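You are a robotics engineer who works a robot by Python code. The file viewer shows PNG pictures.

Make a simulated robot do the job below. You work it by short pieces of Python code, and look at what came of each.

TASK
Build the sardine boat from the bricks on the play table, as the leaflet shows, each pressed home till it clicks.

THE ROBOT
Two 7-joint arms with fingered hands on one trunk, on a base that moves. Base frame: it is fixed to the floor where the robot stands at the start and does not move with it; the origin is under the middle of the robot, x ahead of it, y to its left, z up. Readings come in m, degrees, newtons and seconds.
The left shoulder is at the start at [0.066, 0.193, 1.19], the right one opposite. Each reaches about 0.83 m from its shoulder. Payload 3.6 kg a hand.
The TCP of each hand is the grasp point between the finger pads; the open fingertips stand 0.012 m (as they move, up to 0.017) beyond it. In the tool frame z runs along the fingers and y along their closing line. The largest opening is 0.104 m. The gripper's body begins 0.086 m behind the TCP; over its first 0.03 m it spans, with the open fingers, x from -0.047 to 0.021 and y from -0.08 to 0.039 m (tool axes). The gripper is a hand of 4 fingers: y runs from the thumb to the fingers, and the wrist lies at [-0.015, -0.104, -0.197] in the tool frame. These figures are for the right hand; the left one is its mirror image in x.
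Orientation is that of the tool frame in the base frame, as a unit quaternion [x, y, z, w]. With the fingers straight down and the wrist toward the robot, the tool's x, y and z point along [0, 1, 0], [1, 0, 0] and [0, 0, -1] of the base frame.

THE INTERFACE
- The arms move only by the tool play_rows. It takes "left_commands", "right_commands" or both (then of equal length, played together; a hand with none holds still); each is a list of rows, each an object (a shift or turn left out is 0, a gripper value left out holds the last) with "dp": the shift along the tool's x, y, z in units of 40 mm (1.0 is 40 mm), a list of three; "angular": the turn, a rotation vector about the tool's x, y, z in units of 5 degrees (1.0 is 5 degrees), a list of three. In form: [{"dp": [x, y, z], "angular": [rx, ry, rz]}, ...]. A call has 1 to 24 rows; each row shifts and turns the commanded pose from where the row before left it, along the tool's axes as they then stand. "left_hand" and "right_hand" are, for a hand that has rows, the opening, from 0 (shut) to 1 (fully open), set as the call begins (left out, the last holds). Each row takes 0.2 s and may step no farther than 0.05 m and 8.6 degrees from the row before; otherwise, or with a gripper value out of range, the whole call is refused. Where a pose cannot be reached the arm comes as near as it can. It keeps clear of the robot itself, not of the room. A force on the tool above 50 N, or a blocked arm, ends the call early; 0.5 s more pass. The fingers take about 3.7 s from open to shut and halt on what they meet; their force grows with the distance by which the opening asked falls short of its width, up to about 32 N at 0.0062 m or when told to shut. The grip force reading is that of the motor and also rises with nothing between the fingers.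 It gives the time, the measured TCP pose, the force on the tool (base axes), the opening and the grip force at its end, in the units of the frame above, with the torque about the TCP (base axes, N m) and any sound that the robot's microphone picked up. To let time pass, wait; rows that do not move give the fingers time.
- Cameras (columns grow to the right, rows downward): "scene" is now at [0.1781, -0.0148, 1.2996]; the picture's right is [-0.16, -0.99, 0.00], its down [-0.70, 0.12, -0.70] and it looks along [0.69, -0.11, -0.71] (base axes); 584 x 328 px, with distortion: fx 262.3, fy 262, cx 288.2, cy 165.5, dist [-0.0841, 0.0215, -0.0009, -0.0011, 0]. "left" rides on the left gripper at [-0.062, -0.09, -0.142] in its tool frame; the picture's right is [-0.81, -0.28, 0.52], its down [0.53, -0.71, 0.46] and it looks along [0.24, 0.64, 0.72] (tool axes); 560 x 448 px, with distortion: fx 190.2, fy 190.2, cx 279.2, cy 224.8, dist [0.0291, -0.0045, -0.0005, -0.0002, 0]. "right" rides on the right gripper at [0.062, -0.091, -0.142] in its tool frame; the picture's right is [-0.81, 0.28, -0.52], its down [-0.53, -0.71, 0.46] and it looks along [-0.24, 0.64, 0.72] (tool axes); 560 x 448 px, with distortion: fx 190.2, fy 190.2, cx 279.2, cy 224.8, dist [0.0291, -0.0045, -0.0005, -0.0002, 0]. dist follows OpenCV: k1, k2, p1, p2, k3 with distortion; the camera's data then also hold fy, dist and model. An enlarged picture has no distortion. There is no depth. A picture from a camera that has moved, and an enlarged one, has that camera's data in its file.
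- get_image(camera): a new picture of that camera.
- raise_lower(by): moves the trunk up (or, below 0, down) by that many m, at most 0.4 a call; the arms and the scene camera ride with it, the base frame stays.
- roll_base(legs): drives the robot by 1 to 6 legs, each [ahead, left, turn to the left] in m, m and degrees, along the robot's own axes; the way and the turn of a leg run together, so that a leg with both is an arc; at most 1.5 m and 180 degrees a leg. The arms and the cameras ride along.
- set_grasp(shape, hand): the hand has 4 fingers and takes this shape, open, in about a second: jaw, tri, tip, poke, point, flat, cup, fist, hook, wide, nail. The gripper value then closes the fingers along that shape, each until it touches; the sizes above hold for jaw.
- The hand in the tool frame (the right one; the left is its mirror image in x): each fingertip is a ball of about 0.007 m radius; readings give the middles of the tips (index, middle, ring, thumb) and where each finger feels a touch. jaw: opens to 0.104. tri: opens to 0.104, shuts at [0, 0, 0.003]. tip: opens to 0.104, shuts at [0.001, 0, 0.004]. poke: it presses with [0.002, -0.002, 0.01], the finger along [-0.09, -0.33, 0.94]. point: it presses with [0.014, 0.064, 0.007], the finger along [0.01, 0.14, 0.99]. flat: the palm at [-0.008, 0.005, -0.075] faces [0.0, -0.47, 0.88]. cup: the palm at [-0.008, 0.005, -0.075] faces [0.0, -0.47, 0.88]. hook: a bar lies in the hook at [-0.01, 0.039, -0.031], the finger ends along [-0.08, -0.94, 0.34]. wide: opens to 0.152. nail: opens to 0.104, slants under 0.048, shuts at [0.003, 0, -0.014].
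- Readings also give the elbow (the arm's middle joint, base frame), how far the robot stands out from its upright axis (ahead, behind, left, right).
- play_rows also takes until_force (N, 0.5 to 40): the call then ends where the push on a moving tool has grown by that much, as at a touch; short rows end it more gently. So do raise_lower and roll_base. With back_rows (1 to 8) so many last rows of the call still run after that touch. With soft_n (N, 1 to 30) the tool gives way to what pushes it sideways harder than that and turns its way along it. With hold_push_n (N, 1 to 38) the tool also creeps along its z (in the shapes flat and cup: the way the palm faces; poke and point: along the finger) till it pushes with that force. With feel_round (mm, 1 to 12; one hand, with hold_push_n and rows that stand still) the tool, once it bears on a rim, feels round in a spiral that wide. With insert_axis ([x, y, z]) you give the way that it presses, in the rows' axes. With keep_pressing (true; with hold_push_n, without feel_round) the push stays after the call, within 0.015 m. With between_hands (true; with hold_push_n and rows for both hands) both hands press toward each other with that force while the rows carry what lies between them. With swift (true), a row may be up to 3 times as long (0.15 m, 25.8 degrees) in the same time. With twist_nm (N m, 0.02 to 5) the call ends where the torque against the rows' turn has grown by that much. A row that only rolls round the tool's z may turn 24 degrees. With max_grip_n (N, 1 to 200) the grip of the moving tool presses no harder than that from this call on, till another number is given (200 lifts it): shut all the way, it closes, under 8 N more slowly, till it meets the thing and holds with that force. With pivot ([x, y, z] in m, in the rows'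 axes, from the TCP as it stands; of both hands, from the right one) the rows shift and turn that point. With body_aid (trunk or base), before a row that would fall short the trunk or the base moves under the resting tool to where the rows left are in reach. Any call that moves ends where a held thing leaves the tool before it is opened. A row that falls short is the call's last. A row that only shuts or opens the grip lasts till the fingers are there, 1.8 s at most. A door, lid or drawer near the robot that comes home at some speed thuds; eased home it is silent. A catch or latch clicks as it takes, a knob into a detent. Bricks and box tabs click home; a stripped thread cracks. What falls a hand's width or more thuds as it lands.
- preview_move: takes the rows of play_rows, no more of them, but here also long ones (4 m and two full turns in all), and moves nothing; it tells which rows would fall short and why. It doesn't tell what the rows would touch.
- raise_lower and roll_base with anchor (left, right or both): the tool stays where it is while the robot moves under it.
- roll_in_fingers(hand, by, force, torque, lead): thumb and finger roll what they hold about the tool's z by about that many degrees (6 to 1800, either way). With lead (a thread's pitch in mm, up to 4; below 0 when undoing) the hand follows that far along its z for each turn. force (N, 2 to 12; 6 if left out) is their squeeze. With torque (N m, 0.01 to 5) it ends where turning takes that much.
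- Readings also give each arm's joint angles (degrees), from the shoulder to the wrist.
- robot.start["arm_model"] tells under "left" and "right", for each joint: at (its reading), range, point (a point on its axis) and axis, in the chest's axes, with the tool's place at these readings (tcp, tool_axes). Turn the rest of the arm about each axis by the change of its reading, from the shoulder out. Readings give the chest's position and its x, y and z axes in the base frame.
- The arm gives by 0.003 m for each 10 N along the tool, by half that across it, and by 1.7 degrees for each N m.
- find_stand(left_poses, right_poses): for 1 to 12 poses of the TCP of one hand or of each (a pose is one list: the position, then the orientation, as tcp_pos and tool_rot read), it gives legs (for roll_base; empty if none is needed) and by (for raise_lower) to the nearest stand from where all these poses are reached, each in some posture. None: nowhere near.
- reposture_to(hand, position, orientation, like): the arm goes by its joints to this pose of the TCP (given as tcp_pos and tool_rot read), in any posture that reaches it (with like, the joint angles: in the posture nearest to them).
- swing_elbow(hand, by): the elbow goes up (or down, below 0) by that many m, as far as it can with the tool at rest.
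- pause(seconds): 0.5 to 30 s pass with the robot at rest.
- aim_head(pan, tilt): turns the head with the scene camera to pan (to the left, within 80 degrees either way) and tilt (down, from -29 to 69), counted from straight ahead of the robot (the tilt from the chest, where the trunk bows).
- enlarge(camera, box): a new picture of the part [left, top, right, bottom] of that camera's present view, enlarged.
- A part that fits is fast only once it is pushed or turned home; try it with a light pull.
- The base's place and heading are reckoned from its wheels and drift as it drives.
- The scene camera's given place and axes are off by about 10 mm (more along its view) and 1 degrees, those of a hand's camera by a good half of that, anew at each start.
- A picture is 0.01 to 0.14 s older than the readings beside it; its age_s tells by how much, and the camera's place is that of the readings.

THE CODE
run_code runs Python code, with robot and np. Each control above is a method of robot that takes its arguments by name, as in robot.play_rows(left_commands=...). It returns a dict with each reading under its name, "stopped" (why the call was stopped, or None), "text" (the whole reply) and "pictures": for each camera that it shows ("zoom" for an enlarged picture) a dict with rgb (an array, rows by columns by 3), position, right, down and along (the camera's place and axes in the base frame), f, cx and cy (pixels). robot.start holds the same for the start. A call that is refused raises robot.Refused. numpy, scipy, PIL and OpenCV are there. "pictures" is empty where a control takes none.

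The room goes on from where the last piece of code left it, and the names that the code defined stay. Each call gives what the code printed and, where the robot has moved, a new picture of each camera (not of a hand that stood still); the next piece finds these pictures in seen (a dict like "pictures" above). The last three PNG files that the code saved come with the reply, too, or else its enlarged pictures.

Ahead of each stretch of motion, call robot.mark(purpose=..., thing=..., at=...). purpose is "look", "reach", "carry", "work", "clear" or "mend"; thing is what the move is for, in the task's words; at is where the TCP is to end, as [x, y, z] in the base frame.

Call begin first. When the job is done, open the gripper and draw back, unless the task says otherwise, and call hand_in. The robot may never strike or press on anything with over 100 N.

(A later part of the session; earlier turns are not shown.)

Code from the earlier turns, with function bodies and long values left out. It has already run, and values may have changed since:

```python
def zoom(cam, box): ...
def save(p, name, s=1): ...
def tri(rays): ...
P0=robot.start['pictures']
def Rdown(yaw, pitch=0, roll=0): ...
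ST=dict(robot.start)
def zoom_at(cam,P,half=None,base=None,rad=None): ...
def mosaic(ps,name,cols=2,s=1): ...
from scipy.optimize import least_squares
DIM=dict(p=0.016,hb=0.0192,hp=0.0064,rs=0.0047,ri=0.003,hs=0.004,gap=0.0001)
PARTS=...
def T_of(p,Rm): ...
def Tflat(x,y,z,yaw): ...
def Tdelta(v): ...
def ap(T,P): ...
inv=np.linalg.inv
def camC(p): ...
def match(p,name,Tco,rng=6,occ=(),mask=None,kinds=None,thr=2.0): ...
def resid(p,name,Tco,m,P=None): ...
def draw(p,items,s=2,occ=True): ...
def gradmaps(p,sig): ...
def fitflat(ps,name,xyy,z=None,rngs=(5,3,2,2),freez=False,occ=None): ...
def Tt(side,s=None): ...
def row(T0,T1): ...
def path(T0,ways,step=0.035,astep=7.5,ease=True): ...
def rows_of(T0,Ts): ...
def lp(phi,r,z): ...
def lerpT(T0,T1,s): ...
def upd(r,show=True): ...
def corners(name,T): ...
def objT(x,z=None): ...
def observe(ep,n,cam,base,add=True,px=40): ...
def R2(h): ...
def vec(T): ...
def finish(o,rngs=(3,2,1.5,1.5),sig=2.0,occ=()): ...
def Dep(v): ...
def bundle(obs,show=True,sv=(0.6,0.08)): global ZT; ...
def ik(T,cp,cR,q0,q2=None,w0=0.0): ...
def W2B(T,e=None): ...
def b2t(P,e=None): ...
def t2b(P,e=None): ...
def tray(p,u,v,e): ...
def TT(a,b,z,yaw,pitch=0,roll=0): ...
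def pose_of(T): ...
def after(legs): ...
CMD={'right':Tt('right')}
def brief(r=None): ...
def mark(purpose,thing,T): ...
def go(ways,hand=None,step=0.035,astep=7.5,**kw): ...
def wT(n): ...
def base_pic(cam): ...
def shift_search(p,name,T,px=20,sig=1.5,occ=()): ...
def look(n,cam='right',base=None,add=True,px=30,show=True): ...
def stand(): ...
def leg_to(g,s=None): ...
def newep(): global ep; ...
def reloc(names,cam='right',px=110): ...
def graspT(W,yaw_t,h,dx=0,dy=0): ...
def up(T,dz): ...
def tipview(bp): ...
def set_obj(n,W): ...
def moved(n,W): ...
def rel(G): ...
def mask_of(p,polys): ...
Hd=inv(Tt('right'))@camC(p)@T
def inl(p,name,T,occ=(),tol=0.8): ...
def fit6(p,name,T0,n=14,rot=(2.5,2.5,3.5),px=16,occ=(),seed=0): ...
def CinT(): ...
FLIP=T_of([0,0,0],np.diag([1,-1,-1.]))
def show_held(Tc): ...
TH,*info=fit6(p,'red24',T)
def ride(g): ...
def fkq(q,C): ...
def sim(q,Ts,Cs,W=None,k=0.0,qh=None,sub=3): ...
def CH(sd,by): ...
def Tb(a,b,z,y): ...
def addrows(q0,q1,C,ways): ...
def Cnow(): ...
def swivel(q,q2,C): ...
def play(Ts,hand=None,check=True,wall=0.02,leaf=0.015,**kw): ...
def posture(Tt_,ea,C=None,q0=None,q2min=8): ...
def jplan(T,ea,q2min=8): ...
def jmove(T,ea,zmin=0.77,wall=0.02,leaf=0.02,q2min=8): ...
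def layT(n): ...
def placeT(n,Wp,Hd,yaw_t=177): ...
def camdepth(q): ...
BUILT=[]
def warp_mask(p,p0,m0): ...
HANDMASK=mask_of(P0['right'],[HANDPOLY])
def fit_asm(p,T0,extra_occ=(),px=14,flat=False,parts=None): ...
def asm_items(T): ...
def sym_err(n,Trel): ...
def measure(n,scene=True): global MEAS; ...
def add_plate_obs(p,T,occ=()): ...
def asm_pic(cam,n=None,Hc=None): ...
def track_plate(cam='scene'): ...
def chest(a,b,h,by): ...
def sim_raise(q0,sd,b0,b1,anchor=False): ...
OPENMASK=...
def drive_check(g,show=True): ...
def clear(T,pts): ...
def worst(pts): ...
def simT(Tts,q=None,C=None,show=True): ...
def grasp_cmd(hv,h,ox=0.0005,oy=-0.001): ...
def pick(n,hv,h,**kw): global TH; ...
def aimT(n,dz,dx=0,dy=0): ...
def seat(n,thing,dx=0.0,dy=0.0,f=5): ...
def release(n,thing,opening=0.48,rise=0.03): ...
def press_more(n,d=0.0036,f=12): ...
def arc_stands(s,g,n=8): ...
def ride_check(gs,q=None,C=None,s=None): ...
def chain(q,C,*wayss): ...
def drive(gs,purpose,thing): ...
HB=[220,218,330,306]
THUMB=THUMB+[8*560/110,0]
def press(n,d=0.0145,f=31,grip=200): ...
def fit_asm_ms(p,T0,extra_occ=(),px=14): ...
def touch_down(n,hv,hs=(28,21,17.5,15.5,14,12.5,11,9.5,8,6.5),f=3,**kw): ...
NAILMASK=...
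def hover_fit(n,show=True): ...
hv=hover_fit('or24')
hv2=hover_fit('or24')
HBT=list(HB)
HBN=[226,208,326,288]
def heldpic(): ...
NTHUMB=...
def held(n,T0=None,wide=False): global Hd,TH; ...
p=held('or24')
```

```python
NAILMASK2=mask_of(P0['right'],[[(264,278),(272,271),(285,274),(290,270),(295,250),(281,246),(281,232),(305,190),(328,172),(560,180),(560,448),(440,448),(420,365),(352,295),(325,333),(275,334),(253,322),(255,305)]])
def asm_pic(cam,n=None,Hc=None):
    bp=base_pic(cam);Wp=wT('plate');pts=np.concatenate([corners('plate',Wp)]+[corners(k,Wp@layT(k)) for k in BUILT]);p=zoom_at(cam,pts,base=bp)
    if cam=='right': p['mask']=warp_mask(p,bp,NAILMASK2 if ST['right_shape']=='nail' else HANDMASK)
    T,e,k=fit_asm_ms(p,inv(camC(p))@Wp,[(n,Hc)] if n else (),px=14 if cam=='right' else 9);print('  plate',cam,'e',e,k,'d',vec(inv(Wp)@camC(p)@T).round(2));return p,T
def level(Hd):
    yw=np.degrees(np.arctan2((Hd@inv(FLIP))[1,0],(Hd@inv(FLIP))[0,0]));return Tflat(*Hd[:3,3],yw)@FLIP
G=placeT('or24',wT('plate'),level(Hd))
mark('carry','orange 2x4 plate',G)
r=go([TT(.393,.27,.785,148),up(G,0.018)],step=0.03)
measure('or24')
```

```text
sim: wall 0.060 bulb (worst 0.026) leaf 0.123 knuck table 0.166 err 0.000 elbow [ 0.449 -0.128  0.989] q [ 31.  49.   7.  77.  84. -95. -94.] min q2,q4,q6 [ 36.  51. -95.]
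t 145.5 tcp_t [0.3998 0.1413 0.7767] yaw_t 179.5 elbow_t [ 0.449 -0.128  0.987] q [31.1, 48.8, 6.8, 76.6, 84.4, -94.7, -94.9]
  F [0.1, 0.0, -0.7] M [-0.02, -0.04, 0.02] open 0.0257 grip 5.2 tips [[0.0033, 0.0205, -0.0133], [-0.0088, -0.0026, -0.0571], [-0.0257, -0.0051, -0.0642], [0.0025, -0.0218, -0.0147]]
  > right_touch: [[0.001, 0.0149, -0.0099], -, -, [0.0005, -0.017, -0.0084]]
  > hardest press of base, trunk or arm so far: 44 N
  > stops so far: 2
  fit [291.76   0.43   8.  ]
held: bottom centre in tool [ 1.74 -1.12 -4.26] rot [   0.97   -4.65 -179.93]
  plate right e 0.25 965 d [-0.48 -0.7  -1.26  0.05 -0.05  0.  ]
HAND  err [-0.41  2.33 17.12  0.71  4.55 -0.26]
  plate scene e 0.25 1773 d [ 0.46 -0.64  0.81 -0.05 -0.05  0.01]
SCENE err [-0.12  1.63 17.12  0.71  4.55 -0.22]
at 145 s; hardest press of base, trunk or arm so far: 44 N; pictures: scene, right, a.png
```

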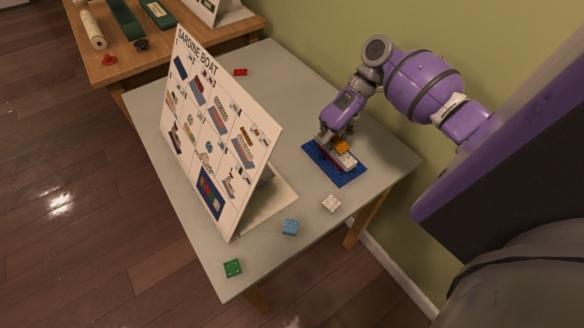

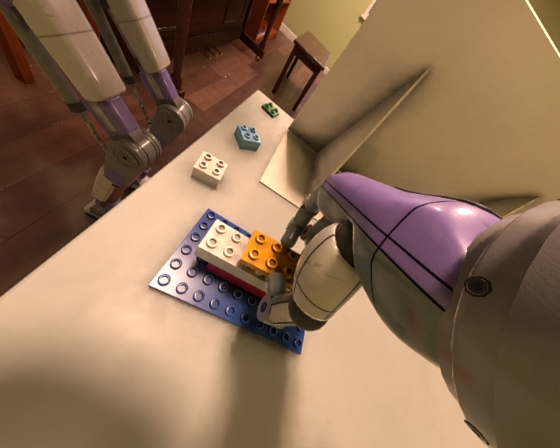

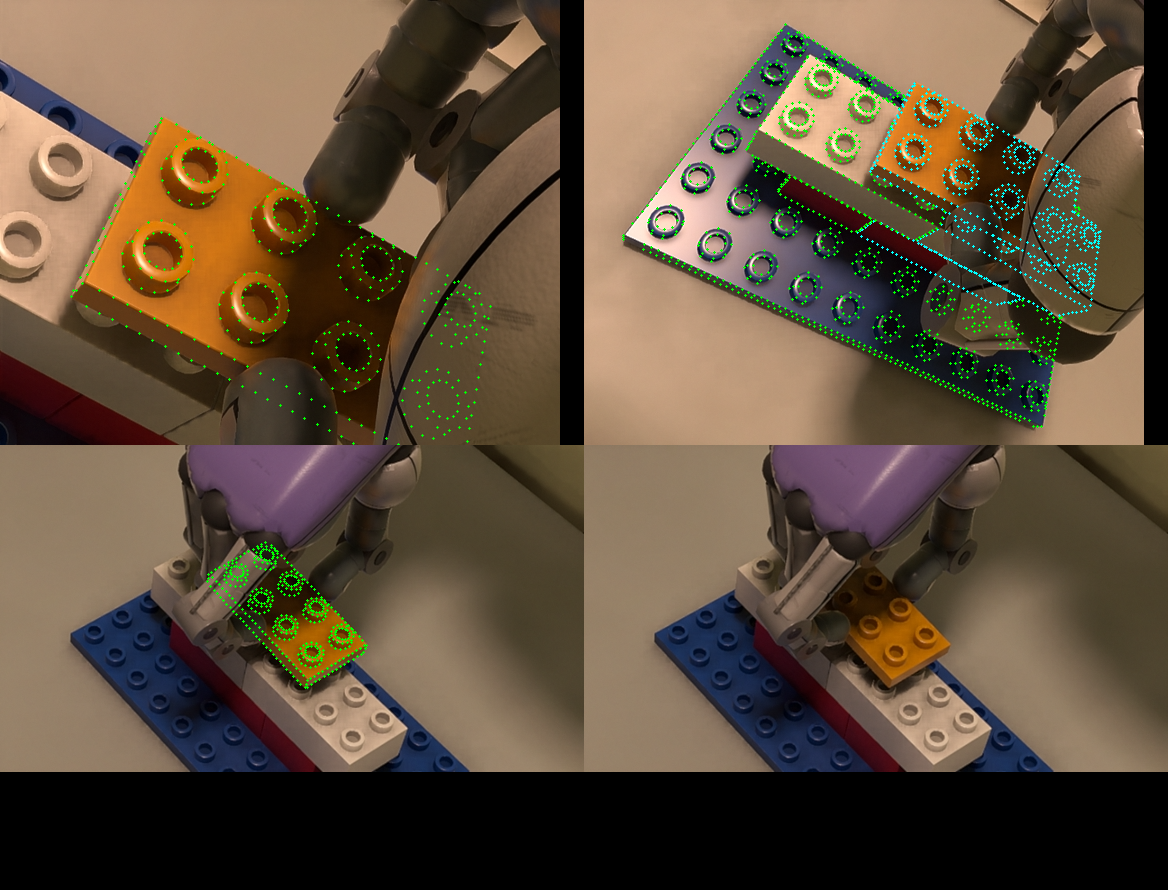

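```python
def measure(n,scene=True):
    global MEAS
    ph=held(n);pp,Tp=asm_pic('right',n,TH);Trel=inv(Tp)@TH;print('HAND  err',sym_err(n,Trel).round(2))
    ims=[draw(ph,[(n,TH)],1),draw(pp,asm_items(Tp)+[(n,TH)],1)]
    MEAS=dict(Trel=Trel,Tp=Tp,pp=pp,ph=ph,Wcmd=CMD['right']@CinT()@Tp)
    if scene:
        ps,Ts=asm_pic('scene');pb=zoom_at('scene',corners(n,camC(ps)@Ts@Trel),base=base_pic('scene'))
        T=shift_search(pb,n,Ts@Trel,4)
        for rg in (2,1.5,1.5):
            m=match(pb,n,T,rg);f=lambda v:Ts@T_of(np.r_[v[:2],0]*1e-3,np.eye(3))@Trel@Tflat(0,0,0,v[2]);v=least_squares(lambda v:np.r_[resid(pb,n,f(v),m),v*.01],np.zeros(3),loss='cauchy',f_scale=.5).x;T=f(v)
        Tr2=inv(Ts)@T;print('SCENE err',sym_err(n,Tr2).round(2));ims+=[draw(pb,[(n,T)],1),pb];MEAS.update(Ts=Ts,ps=ps,pb=pb)
        rays=[(t,(c-t)/np.linalg.norm(c-t)) for t,c in ((Trel[:3,3],inv(Tp)[:3,3]),(Tr2[:3,3],inv(Ts)[:3,3]))];X,d=tri(rays)
        if d[0]<0.0005 and np.linalg.norm(X-Trel[:3,3])<0.002:
            Tj=Trel.copy();Tj[:3,3]=0.3*Trel[:3,3]+0.7*X;MEAS['Trel']=Tj;print('BOTH  err',sym_err(n,Tj).round(2))
    mosaic(ims,'a.png',2)
measure('or24')
r=play([lerpT(CMD['right'],aimT('or24',0.008),s) for s in (0.25,0.6,0.85,1)])
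measure('or24')
e=seat('or24','orange 2x4 plate',f=3)
```

```text
fit [290.39   0.39   9.  ]
held: bottom centre in tool [ 1.74 -1.11 -4.25] rot [   0.92   -4.62 -179.95]
  plate right e 0.25 965 d [-0.48 -0.7  -1.26  0.05 -0.04 -0.  ]
HAND  err [-0.41  2.32 17.12  0.66  4.52 -0.24]
  plate scene e 0.25 1780 d [ 0.41 -0.59  0.71 -0.05 -0.03  0.03]
SCENE err [-0.11  1.56 17.12  0.66  4.52 -0.28]
BOTH  err [-0.51  2.08 16.69  0.66  4.52 -0.24]
  sim: wall 0.060 bulb (worst 0.028) leaf 0.120 knuck table 0.173 err 0.000 elbow [ 0.443 -0.111  0.989] q [ 36.  48.   3.  72.  84. -97. -94.] min q2,q4,q6 [ 48.  72. -97.]
t 146.8 tcp_t [0.3995 0.1414 0.7672] yaw_t 179.6 elbow_t [ 0.444 -0.111  0.993] q [35.8, 48.1, 2.8, 71.4, 83.5, -97.3, -94.4]
  F [-0.2, -0.4, -0.4] M [-0.01, -0.01, 0.02] open 0.0257 grip 4.8 tips [[0.0033, 0.0205, -0.0133], [-0.0088, -0.0026, -0.0571], [-0.0257, -0.0051, -0.0642], [0.0025, -0.0218, -0.0147]]
  > right_touch: [[0.0014, 0.0156, -0.0095], -, -, [0.0002, -0.0173, -0.0096]]
  > hardest press of base, trunk or arm so far: 44 N
  > stops so far: 2
  fit [292.54   0.27  18.  ]
held: bottom centre in tool [ 1.73 -1.12 -4.26] rot [   0.95   -4.67 -179.97]
  plate right e 0.25 915 d [ 0.31 -0.84  0.52 -0.04  0.01 -0.02]
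HAND  err [-0.41  0.37  9.23  0.35  0.25 -0.11]
  plate scene e 0.25 1751 d [ 0.44 -0.52  0.91 -0.02 -0.04 -0.03]
SCENE err [-0.13 -0.33  9.23  0.35  0.25 -0.14]
BOTH  err [-0.49  0.15  8.83  0.35  0.25 -0.11]
t 148.5 tcp_t [0.3977 0.1414 0.763 ] yaw_t -179.9 elbow_t [ 0.441 -0.111  0.987] q [36.7, 47.7, 1.9, 69.6, 83.3, -97.7, -95.5]
  F [0.2, 0.3, 1.6] M [-0.02, -0.01, 0.0] open 0.0257 grip 4.9 tips [[0.0033, 0.0205, -0.0133], [-0.0088, -0.0026, -0.0571], [-0.0257, -0.0051, -0.0642], [0.0025, -0.0218, -0.0147]]
  > right_touch: [[0.0005, 0.0147, -0.0096], -, -, [0.0005, -0.0176, -0.0086]]
  > hardest press of base, trunk or arm so far: 44 N
  > stops so far: 2
  > stopped in row 6 (right hand): the force on the tool changed by as much as was asked; the commanded pose now lies on the row's line, as far along as the tool got
  fit [299.39   0.26  17.  ]
held: bottom centre in tool [ 1.72 -1.02 -4.32] rot [   0.8    -5.02 -179.8 ]
  plate right e 0.25 878 d [ 0.94 -1.84  0.04  0.   -0.04  0.13]
HAND  err [-0.1   0.37  4.18 -0.2  -0.02  0.1 ]
  plate scene e 0.25 1786 d [ 0.8  -1.07  0.86  0.03 -0.03  0.08]
SCENE err [ 0.28 -0.28  4.18 -0.2  -0.02 -0.06]
BOTH  err [-0.14  0.17  3.79 -0.2  -0.02  0.1 ]
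at 148 s; hardest press of base, trunk or arm so far: 44 N; pictures: scene, right, a.png
```

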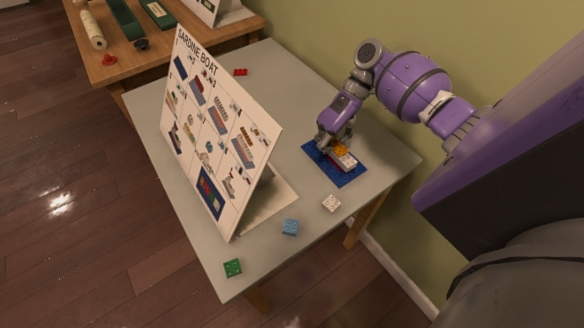

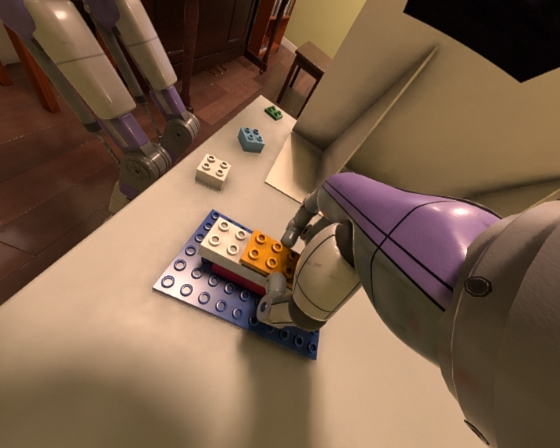

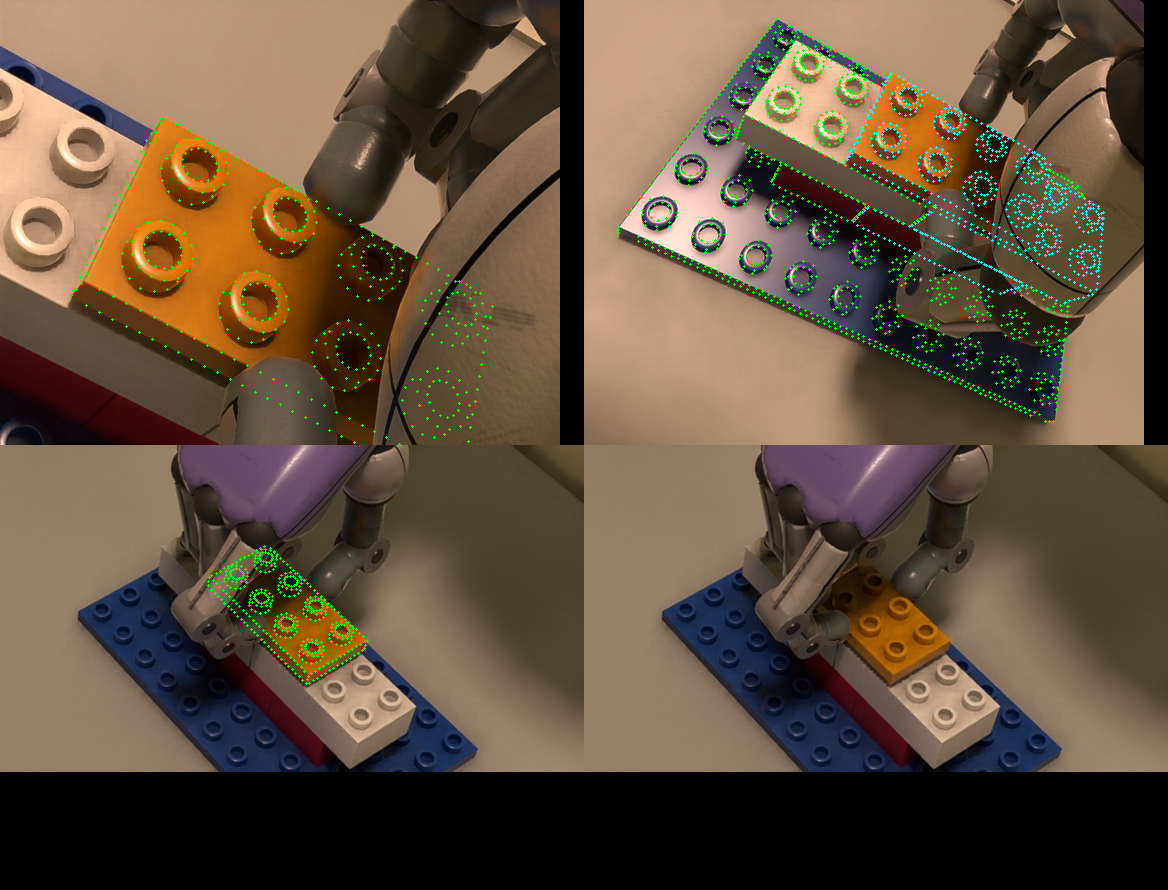

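```python
r=press('or24',d=0.009,f=22,grip=22)
```

```text
t 150.2 tcp_t [0.3976 0.1415 0.7602] yaw_t -179.8 elbow_t [ 0.439 -0.105  0.986] q [36.9, 47.5, 1.7, 69.1, 83.0, -97.3, -96.2]
  F [-0.4, -1.8, 16.1] M [0.0, -0.02, 0.11] open 0.027 grip 22.2 tips [[0.0021, 0.0201, -0.0149], [-0.0098, -0.0031, -0.0574], [-0.025, -0.0034, -0.0647], [0.0037, -0.0227, -0.0149]]
  > right_touch: [[-0.0017, 0.0144, -0.009], -, -, [-0.0005, -0.0168, -0.0077]]
  > hardest press of base, trunk or arm so far: 44 N
  > stops so far: 2
  fit [284.73   0.44   8.  ]
held: bottom centre in tool [ 1.92 -1.35 -5.35] rot [  -1.99   -4.17 -179.38]
  plate right e 0.25 885 d [ 0.6  -1.67 -0.15 -0.07  0.06 -0.28]
HAND  err [-0.12  0.26  2.92 -2.92 -0.56 -0.08]
  plate scene e 0.25 1783 d [ 0.77 -0.87  0.8  -0.07 -0.05 -0.25]
SCENE err [ 0.18 -0.26  2.92 -2.92 -0.56 -0.09]
BOTH  err [-0.16  0.1   2.61 -2.92 -0.56 -0.08]
at 150 s; hardest press of base, trunk or arm so far: 44 N; pictures: scene, a.png
```

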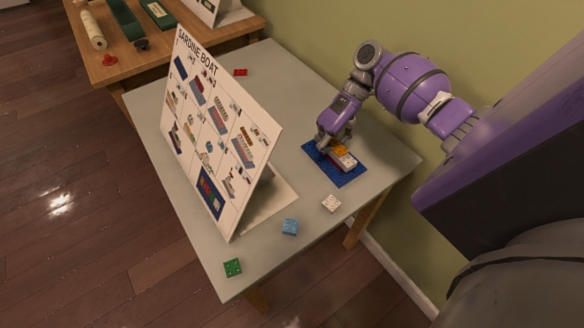

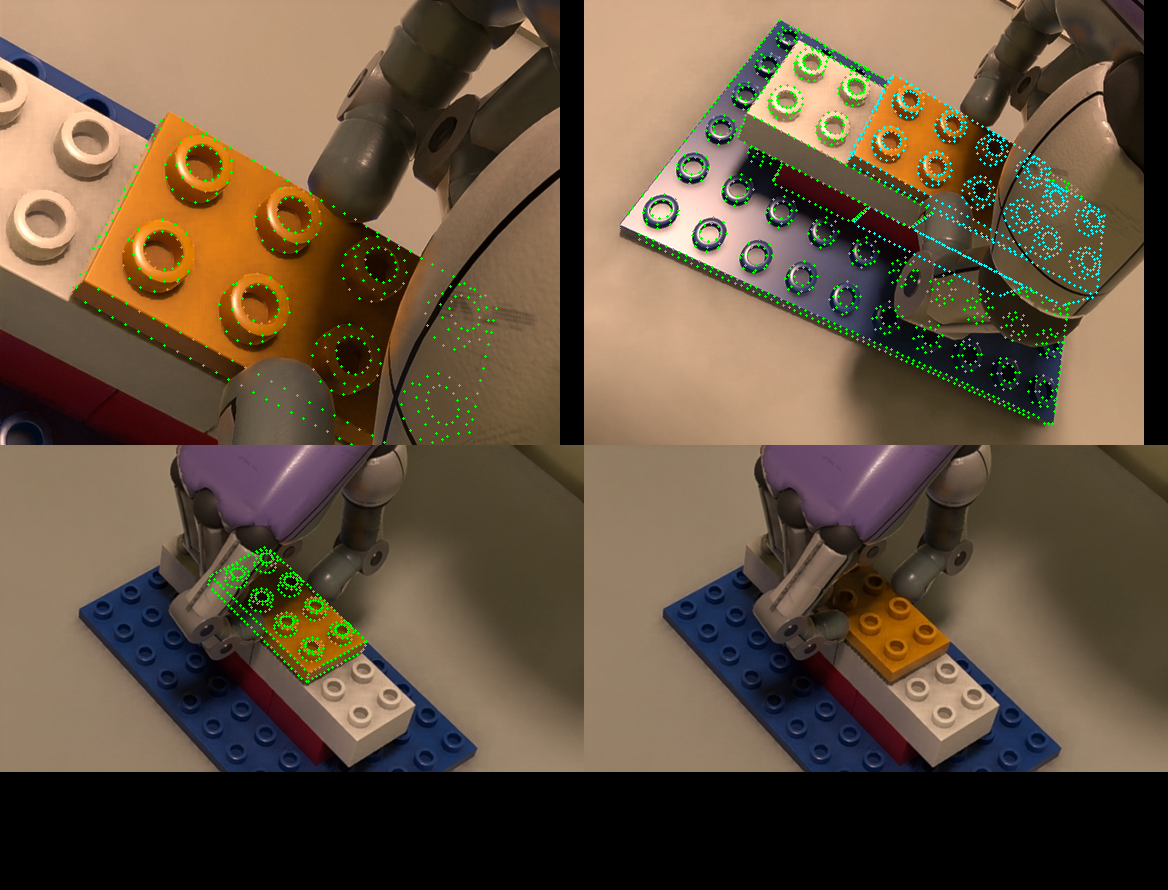

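```python
def press_more(n,d=0.0036,f=12,k=3,w=1.0,**kw):
    z0=sym_err(n,MEAS['Trel'])[2]*1e-3;G=lerpT(up(CMD['right'],-d),aimT(n,z0-d),w);r=play([lerpT(CMD['right'],G,(i+1)/k) for i in range(k)],until_force=f,check=False,**kw);measure(n);return r
r=press_more('or24',d=0.0075,f=16,k=5,w=0.8)
```

```text
t 151.6 tcp_t [0.3973 0.1415 0.7551] yaw_t 179.9 elbow_t [ 0.437 -0.108  0.986] q [36.1, 47.4, 1.2, 70.7, 81.3, -95.6, -95.1]
  F [-0.1, -3.5, 19.8] M [0.04, -0.06, -0.02] open 0.0271 grip 22.1 tips [[0.0028, 0.0179, -0.0156], [-0.0098, -0.0031, -0.0574], [-0.025, -0.0034, -0.0647], [0.003, -0.0206, -0.0151]]
  > right_touch: [[0.003, 0.0149, -0.014], -, -, [0.0021, -0.0157, -0.0136]]
  > hardest press of base, trunk or arm so far: 44 N
  > stops so far: 2
  fit [272.39   0.36  11.  ]
held: bottom centre in tool [ 2.65 -1.18 -9.34] rot [  -0.06   -2.72 -179.3 ]
  plate right e 0.25 866 d [ 0.35 -0.44 -0.6   0.23 -0.07 -0.36]
HAND  err [-0.07  0.43  1.78  1.06 -1.45 -0.28]
  plate scene e 0.25 1743 d [ 0.28 -1.04  0.39  0.   -0.02 -0.32]
SCENE err [ 0.11 -0.21  1.78  1.05 -1.45 -0.11]
BOTH  err [-0.17  0.22  1.41  1.06 -1.45 -0.28]
at 152 s; hardest press of base, trunk or arm so far: 44 N; pictures: scene, right, a.png
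```

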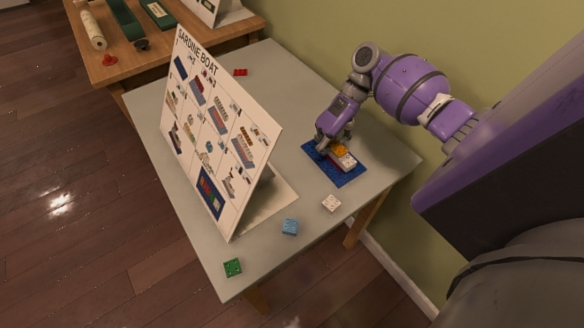

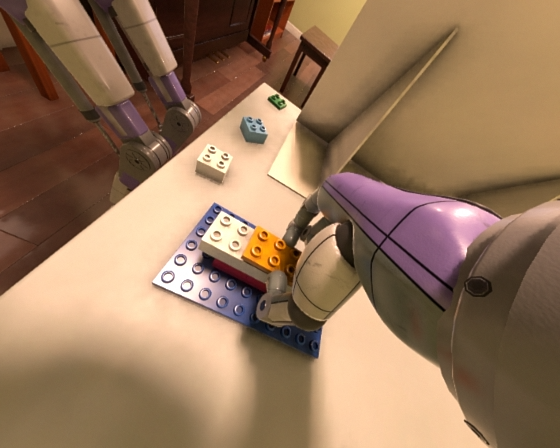

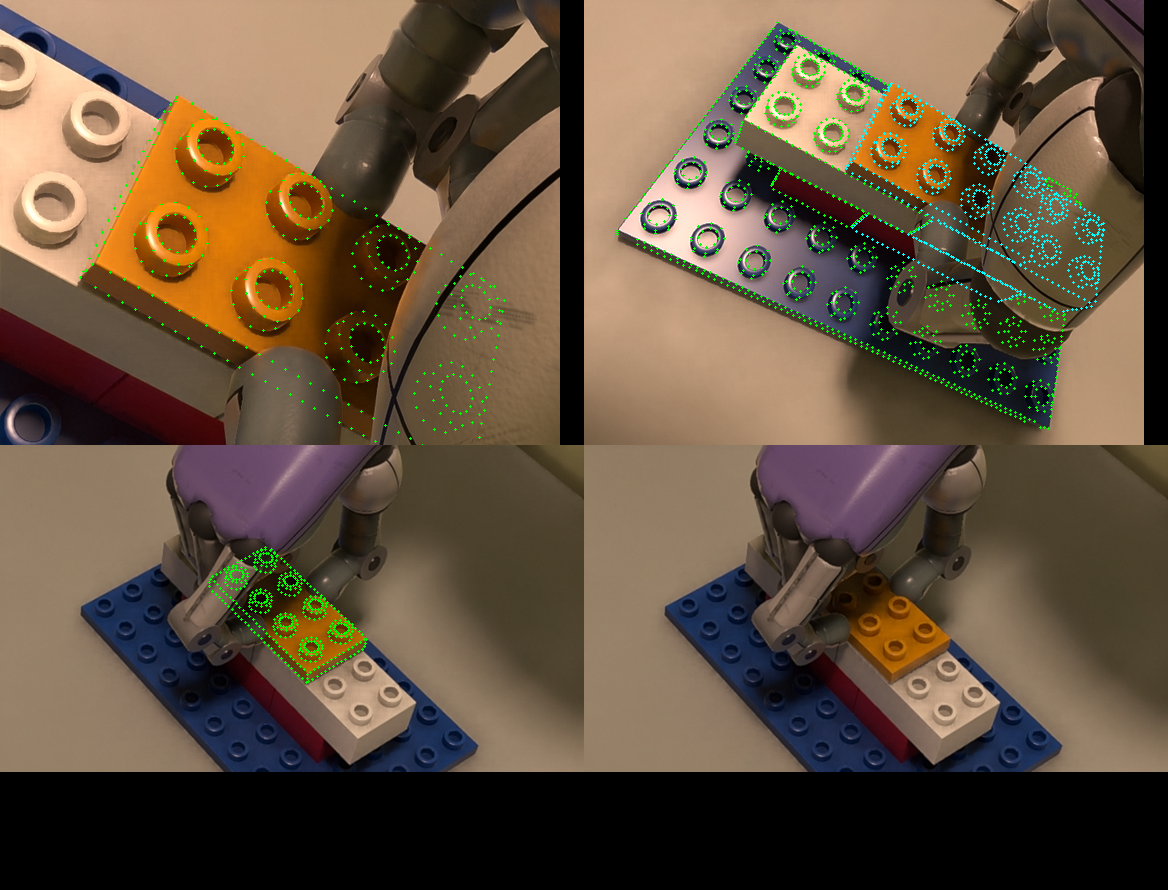

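```python
r=press_more('or24',d=0.005,f=14,k=5,w=1.0,max_grip_n=200)
```

```text
t 152.9 tcp_t [0.3982 0.1429 0.7549] yaw_t 179.8 elbow_t [ 0.439 -0.11   0.986] q [35.6, 47.3, 2.1, 70.3, 82.0, -94.9, -96.6]
  F [1.2, -3.9, 30.1] M [-0.03, -0.1, -0.13] open 0.0274 grip 32.3 tips [[0.0043, 0.0192, -0.0158], [-0.0098, -0.0031, -0.0574], [-0.025, -0.0034, -0.0647], [0.0034, -0.0219, -0.017]]
  > right_touch: [[0.004, 0.015, -0.0137], -, -, [0.0035, -0.0162, -0.013]]
  > hardest press of base, trunk or arm so far: 44 N
  > stops so far: 2
  fit [281.29   0.27  17.  ]
held: bottom centre in tool [  3.85  -0.76 -10.15] rot [   0.92   -1.38 -179.42]
  plate right e 0.25 878 d [ 0.32 -0.87 -0.72  0.14 -0.1  -0.29]
HAND  err [-0.09  0.31  1.68  1.15 -1.47 -0.17]
  plate scene e 0.25 1738 d [ 0.34 -1.12  0.64 -0.02 -0.04 -0.32]
SCENE err [ 0.14 -0.2   1.68  1.15 -1.47 -0.04]
BOTH  err [-0.14  0.15  1.39  1.15 -1.47 -0.17]
at 153 s; hardest press of base, trunk or arm so far: 44 N; pictures: scene, a.png
```

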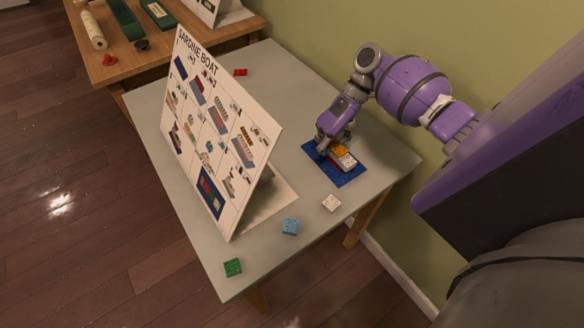

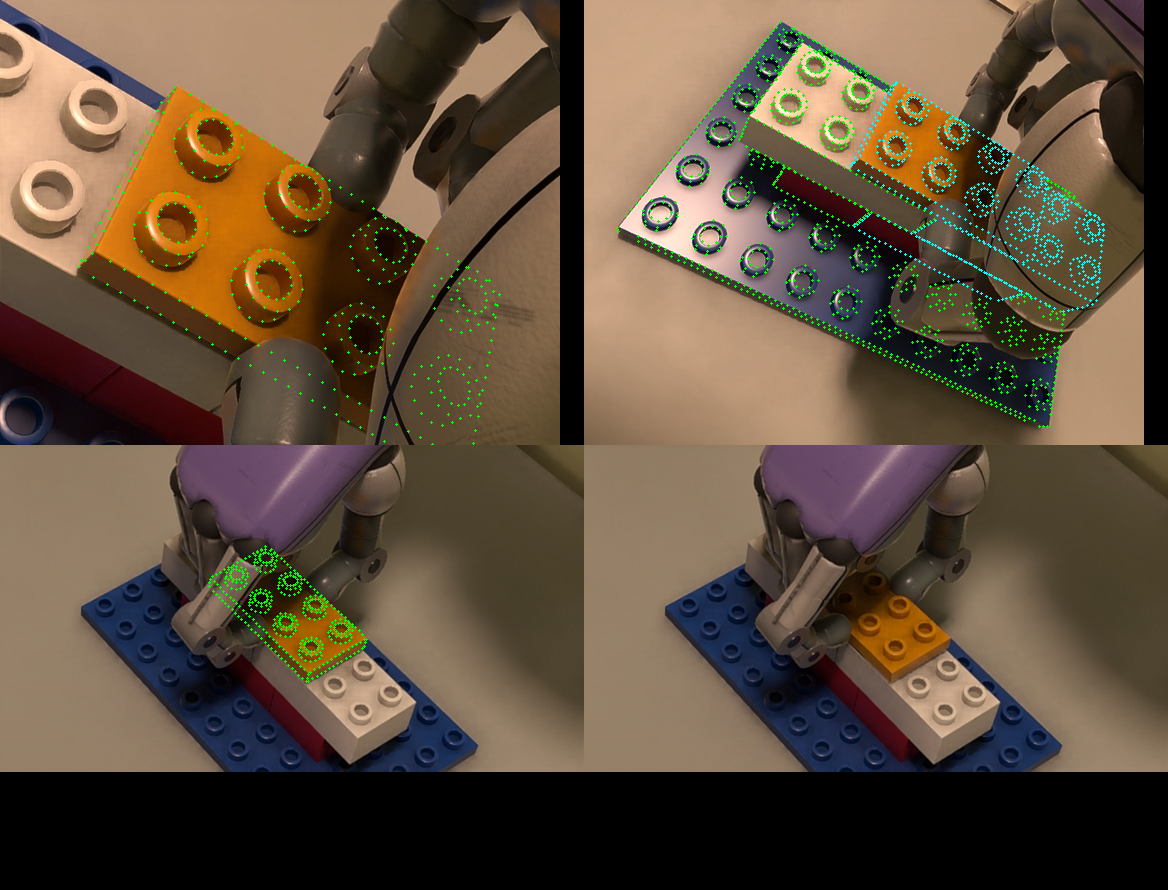

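```python
def plate_cmd():
    """assembly pose in the command frame, measured by the hand camera with the hand unloaded"""
    pp,Tp=asm_pic('right');return CMD['right']@CinT()@Tp
def top_pose(n,Wc,h,dx=0.0,dy=0.0):
    """closed nails h above the stud tops of part n (seated)"""
    P=ap(Wc@layT(n),[dx,dy,DIM[PARTS[n][2]]+DIM['hs']+h]);yw=np.degrees(np.arctan2(Wc[1,0],Wc[0,0]))-90
    return T_of(P,Rdown(yw))@T_of([-0.002,0.001,0.0052],np.eye(3))
def check_part(n):
    global TH
    if n in BUILT: BUILT.remove(n)
    TH=inv(camC(dict(robot.get_image(camera='right')['pictures']['right'],cam='right')))@wT('plate')@layT(n);measure(n);BUILT.append(n)
F=ST['right_wrist_force'][2];d=(F-2)*0.00034
mark('work','orange 2x4 plate',CMD['right'])
play([up(CMD['right'],d/2),up(CMD['right'],d)],check=False,quiet=True)
r=play([CMD['right']],hand=0.37,check=False); BUILT.append('or24')
Wc=plate_cmd()
r=go([top_pose('or24',Wc,0.006)],step=0.012,quiet=True)
r=play([CMD['right']],hand=0.0,max_grip_n=10,check=False)
mosaic([heldpic(),zoom_at('scene',corners('or24',wT('plate')@layT('or24')),base=base_pic('scene'))],'a.png')
```

```text
t 155.7 tcp_t [0.3977 0.1421 0.7563] yaw_t -179.8 elbow_t [ 0.44  -0.112  0.983] q [34.7, 47.5, 2.6, 71.8, 82.2, -94.9, -96.2]
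  F [1.1, -0.1, -0.3] M [0.03, -0.01, 0.01] open 0.0399 grip 0.1 tips [[0.0019, 0.0263, -0.0137], [-0.0082, -0.0036, -0.0479], [-0.0247, -0.0067, -0.0563], [0.0014, -0.0266, -0.0153]]
  > right_mean force: [0.15, -0.02, 1.01]
  > hardest press of base, trunk or arm so far: 44 N
  > stops so far: 2
  plate right e 0.25 1020 d [-0.14 -2.62 -0.85  0.13 -0.03  0.11]
  sim: wall 0.062 bulb (worst 0.028) leaf 0.116 knuck table 0.165 err 0.000 elbow [ 0.447 -0.127  0.986] q [ 31.  48.   6.  77.  84. -94. -95.] min q2,q4,q6 [ 48.  72. -95.]
t 160.2 tcp_t [0.3969 0.142  0.769 ] yaw_t -179.8 elbow_t [ 0.444 -0.126  0.988] q [31.0, 48.3, 5.9, 76.6, 83.9, -94.0, -95.3]
  F [-0.4, -0.5, 1.9] M [0.02, 0.0, -0.01] open 0.0 grip 2.9 tips [[0.0041, 0.0054, -0.0139], [-0.0082, -0.0041, -0.0494], [-0.0246, -0.0081, -0.0579], [0.0022, -0.0059, -0.0158]]
  > right_mean force: [-0.06, 0.17, 0.38]
  > hardest press of base, trunk or arm so far: 44 N
  > stops so far: 2
at 160 s; hardest press of base, trunk or arm so far: 44 N; pictures: scene, right, a.png
```

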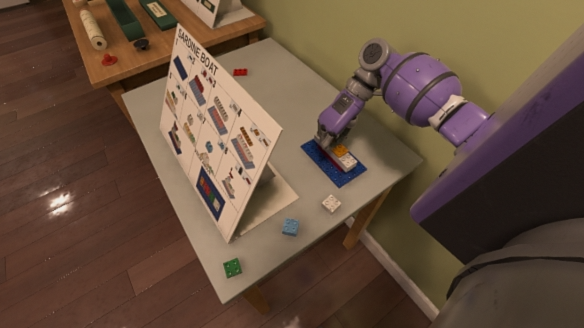

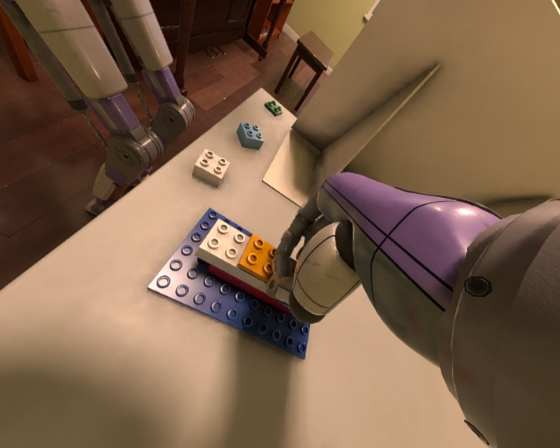

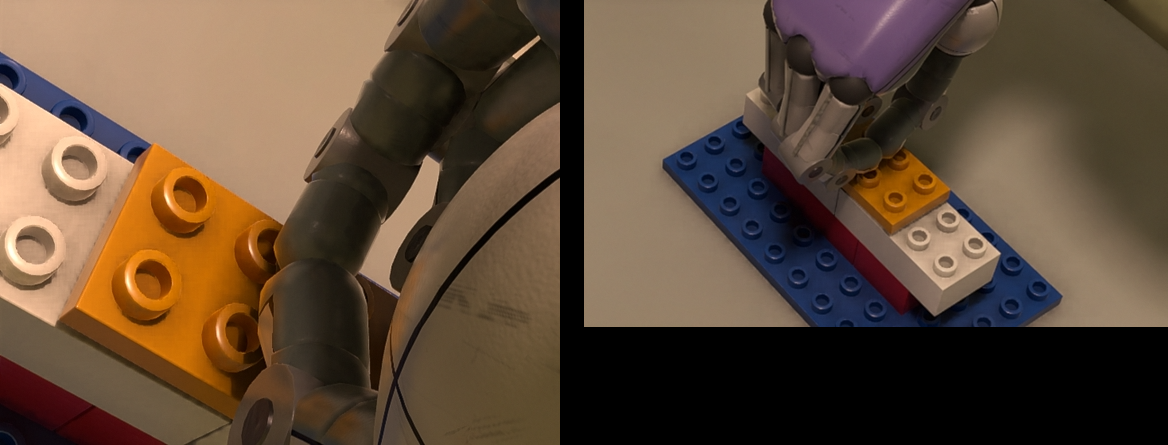

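```python
def top_press(d=0.0205,f=34):
    ds=[0.003]+list(np.linspace(0.005,d,int(np.ceil((d-0.005)/0.0018))+1))
    return play([up(CMD['right'],-x) for x in ds],until_force=f,check=False)
r=top_press()
check_part('or24')
```

```text
t 163.2 tcp_t [0.3958 0.1454 0.7669] yaw_t -180.0 elbow_t [ 0.445 -0.126  0.986] q [32.2, 48.0, 5.5, 75.0, 84.0, -94.0, -96.4]
  F [1.5, 1.6, 5.8] M [-0.05, 0.0, 0.0] open 0.0 grip 10.0 tips [[0.0047, 0.0049, -0.0159], [-0.0093, -0.0034, -0.0588], [-0.0252, -0.0039, -0.0664], [0.003, -0.0046, -0.0161]]
  > hardest press of base, trunk or arm so far: 44 N
  > stops so far: 2
  > stopped in row 11 (right hand): the force on the tool changed by as much as was asked; the commanded pose now lies on the row's line, as far along as the tool got
  fit [269.06   0.31   9.  ]
held: bottom centre in tool [ 4.64 -3.18  3.27] rot [ 3.42  0.19 -0.1 ]
  plate right e 0.25 980 d [-0.25 -0.26  0.21  0.09 -0.15  0.23]
HAND  err [-0.06  0.34  1.17  2.61  0.17  0.05]
  plate scene e 0.25 1775 d [-0.12 -0.82  0.76 -0.01 -0.07  0.23]
SCENE err [ 0.15 -0.02  1.17  2.61  0.18 -0.36]
BOTH  err [-0.09  0.23  0.96  2.61  0.17  0.05]
at 163 s; hardest press of base, trunk or arm so far: 44 N; pictures: scene, right, a.png
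```

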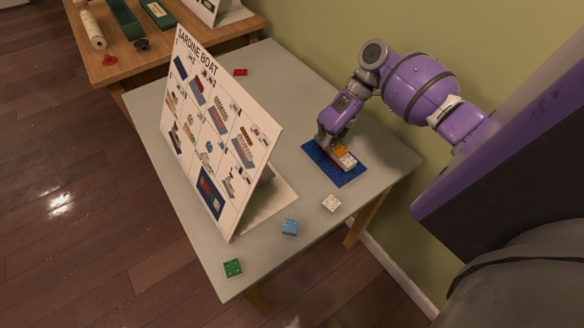

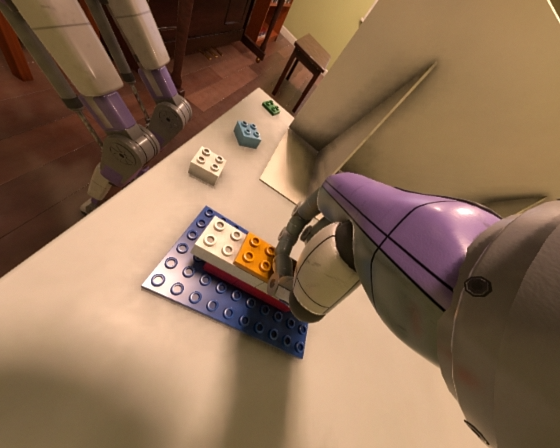

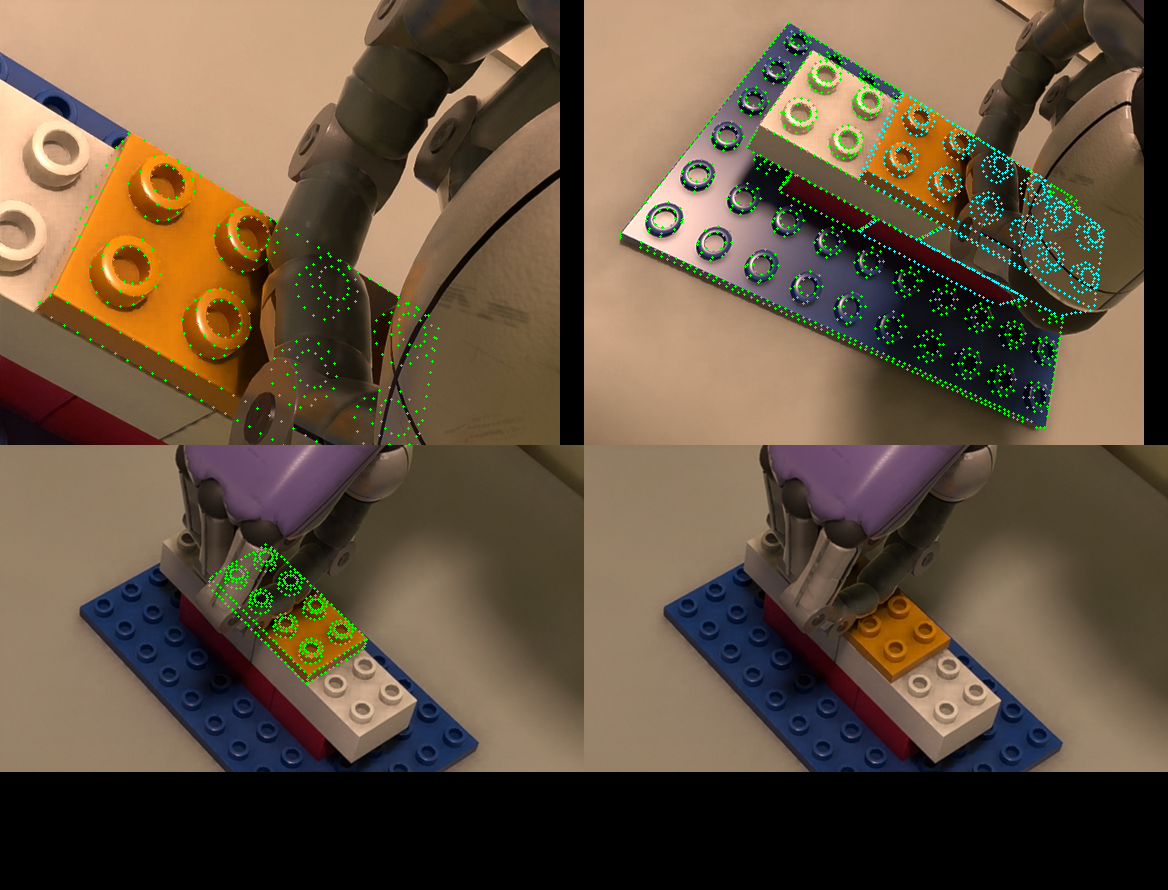

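```python
T0=CMD['right']; Ty=lambda y,z: up(T0@T_of([0.0005,y,0],np.eye(3)),z)
r=play([Ty(0,0.004),Ty(-0.003,0.007),Ty(-0.008,0.006),Ty(-0.009,0.003)]+[Ty(-0.009,-z) for z in np.linspace(0,0.0125,8)],until_force=32,check=False)
check_part('or24')
```

```text
t 165.9 tcp_t [0.4049 0.1453 0.7659] yaw_t -179.9 elbow_t [ 0.444 -0.122  0.992] q [32.7, 48.3, 5.6, 72.5, 84.2, -94.0, -98.7]
  F [-2.0, -3.9, 29.6] M [0.07, -0.03, 0.02] open 0.0014 grip 10.6 tips [[0.0047, 0.0049, -0.0159], [-0.0081, -0.0016, -0.0581], [-0.025, -0.0038, -0.0652], [0.0021, -0.0057, -0.0165]]
  > right_touch: [[0.001, 0.0014, -0.0098], -, -, [-0.0001, -0.0029, -0.01]]
  > heard: click
  > hardest press of base, trunk or arm so far: 44 N
  > stops so far: 2
  fit [271.38   0.47  17.  ]
held: bottom centre in tool [5.3  6.12 1.63] rot [ 0.46  0.57 -0.04]
  plate right e 0.25 870 d [ 0.3   0.75 -0.16  0.14 -0.1   0.38]
HAND  err [-0.09  0.37  0.78 -0.41  0.31 -0.09]
  plate scene e 0.25 1791 d [ 0.97 -0.83  1.    0.06 -0.09  0.3 ]
SCENE err [ 0.24 -0.32  0.78 -0.41  0.31  0.17]
BOTH  err [-0.16  0.15  0.4  -0.41  0.31 -0.09]
at 166 s; hardest press of base, trunk or arm so far: 44 N; pictures: scene, right, a.png
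```

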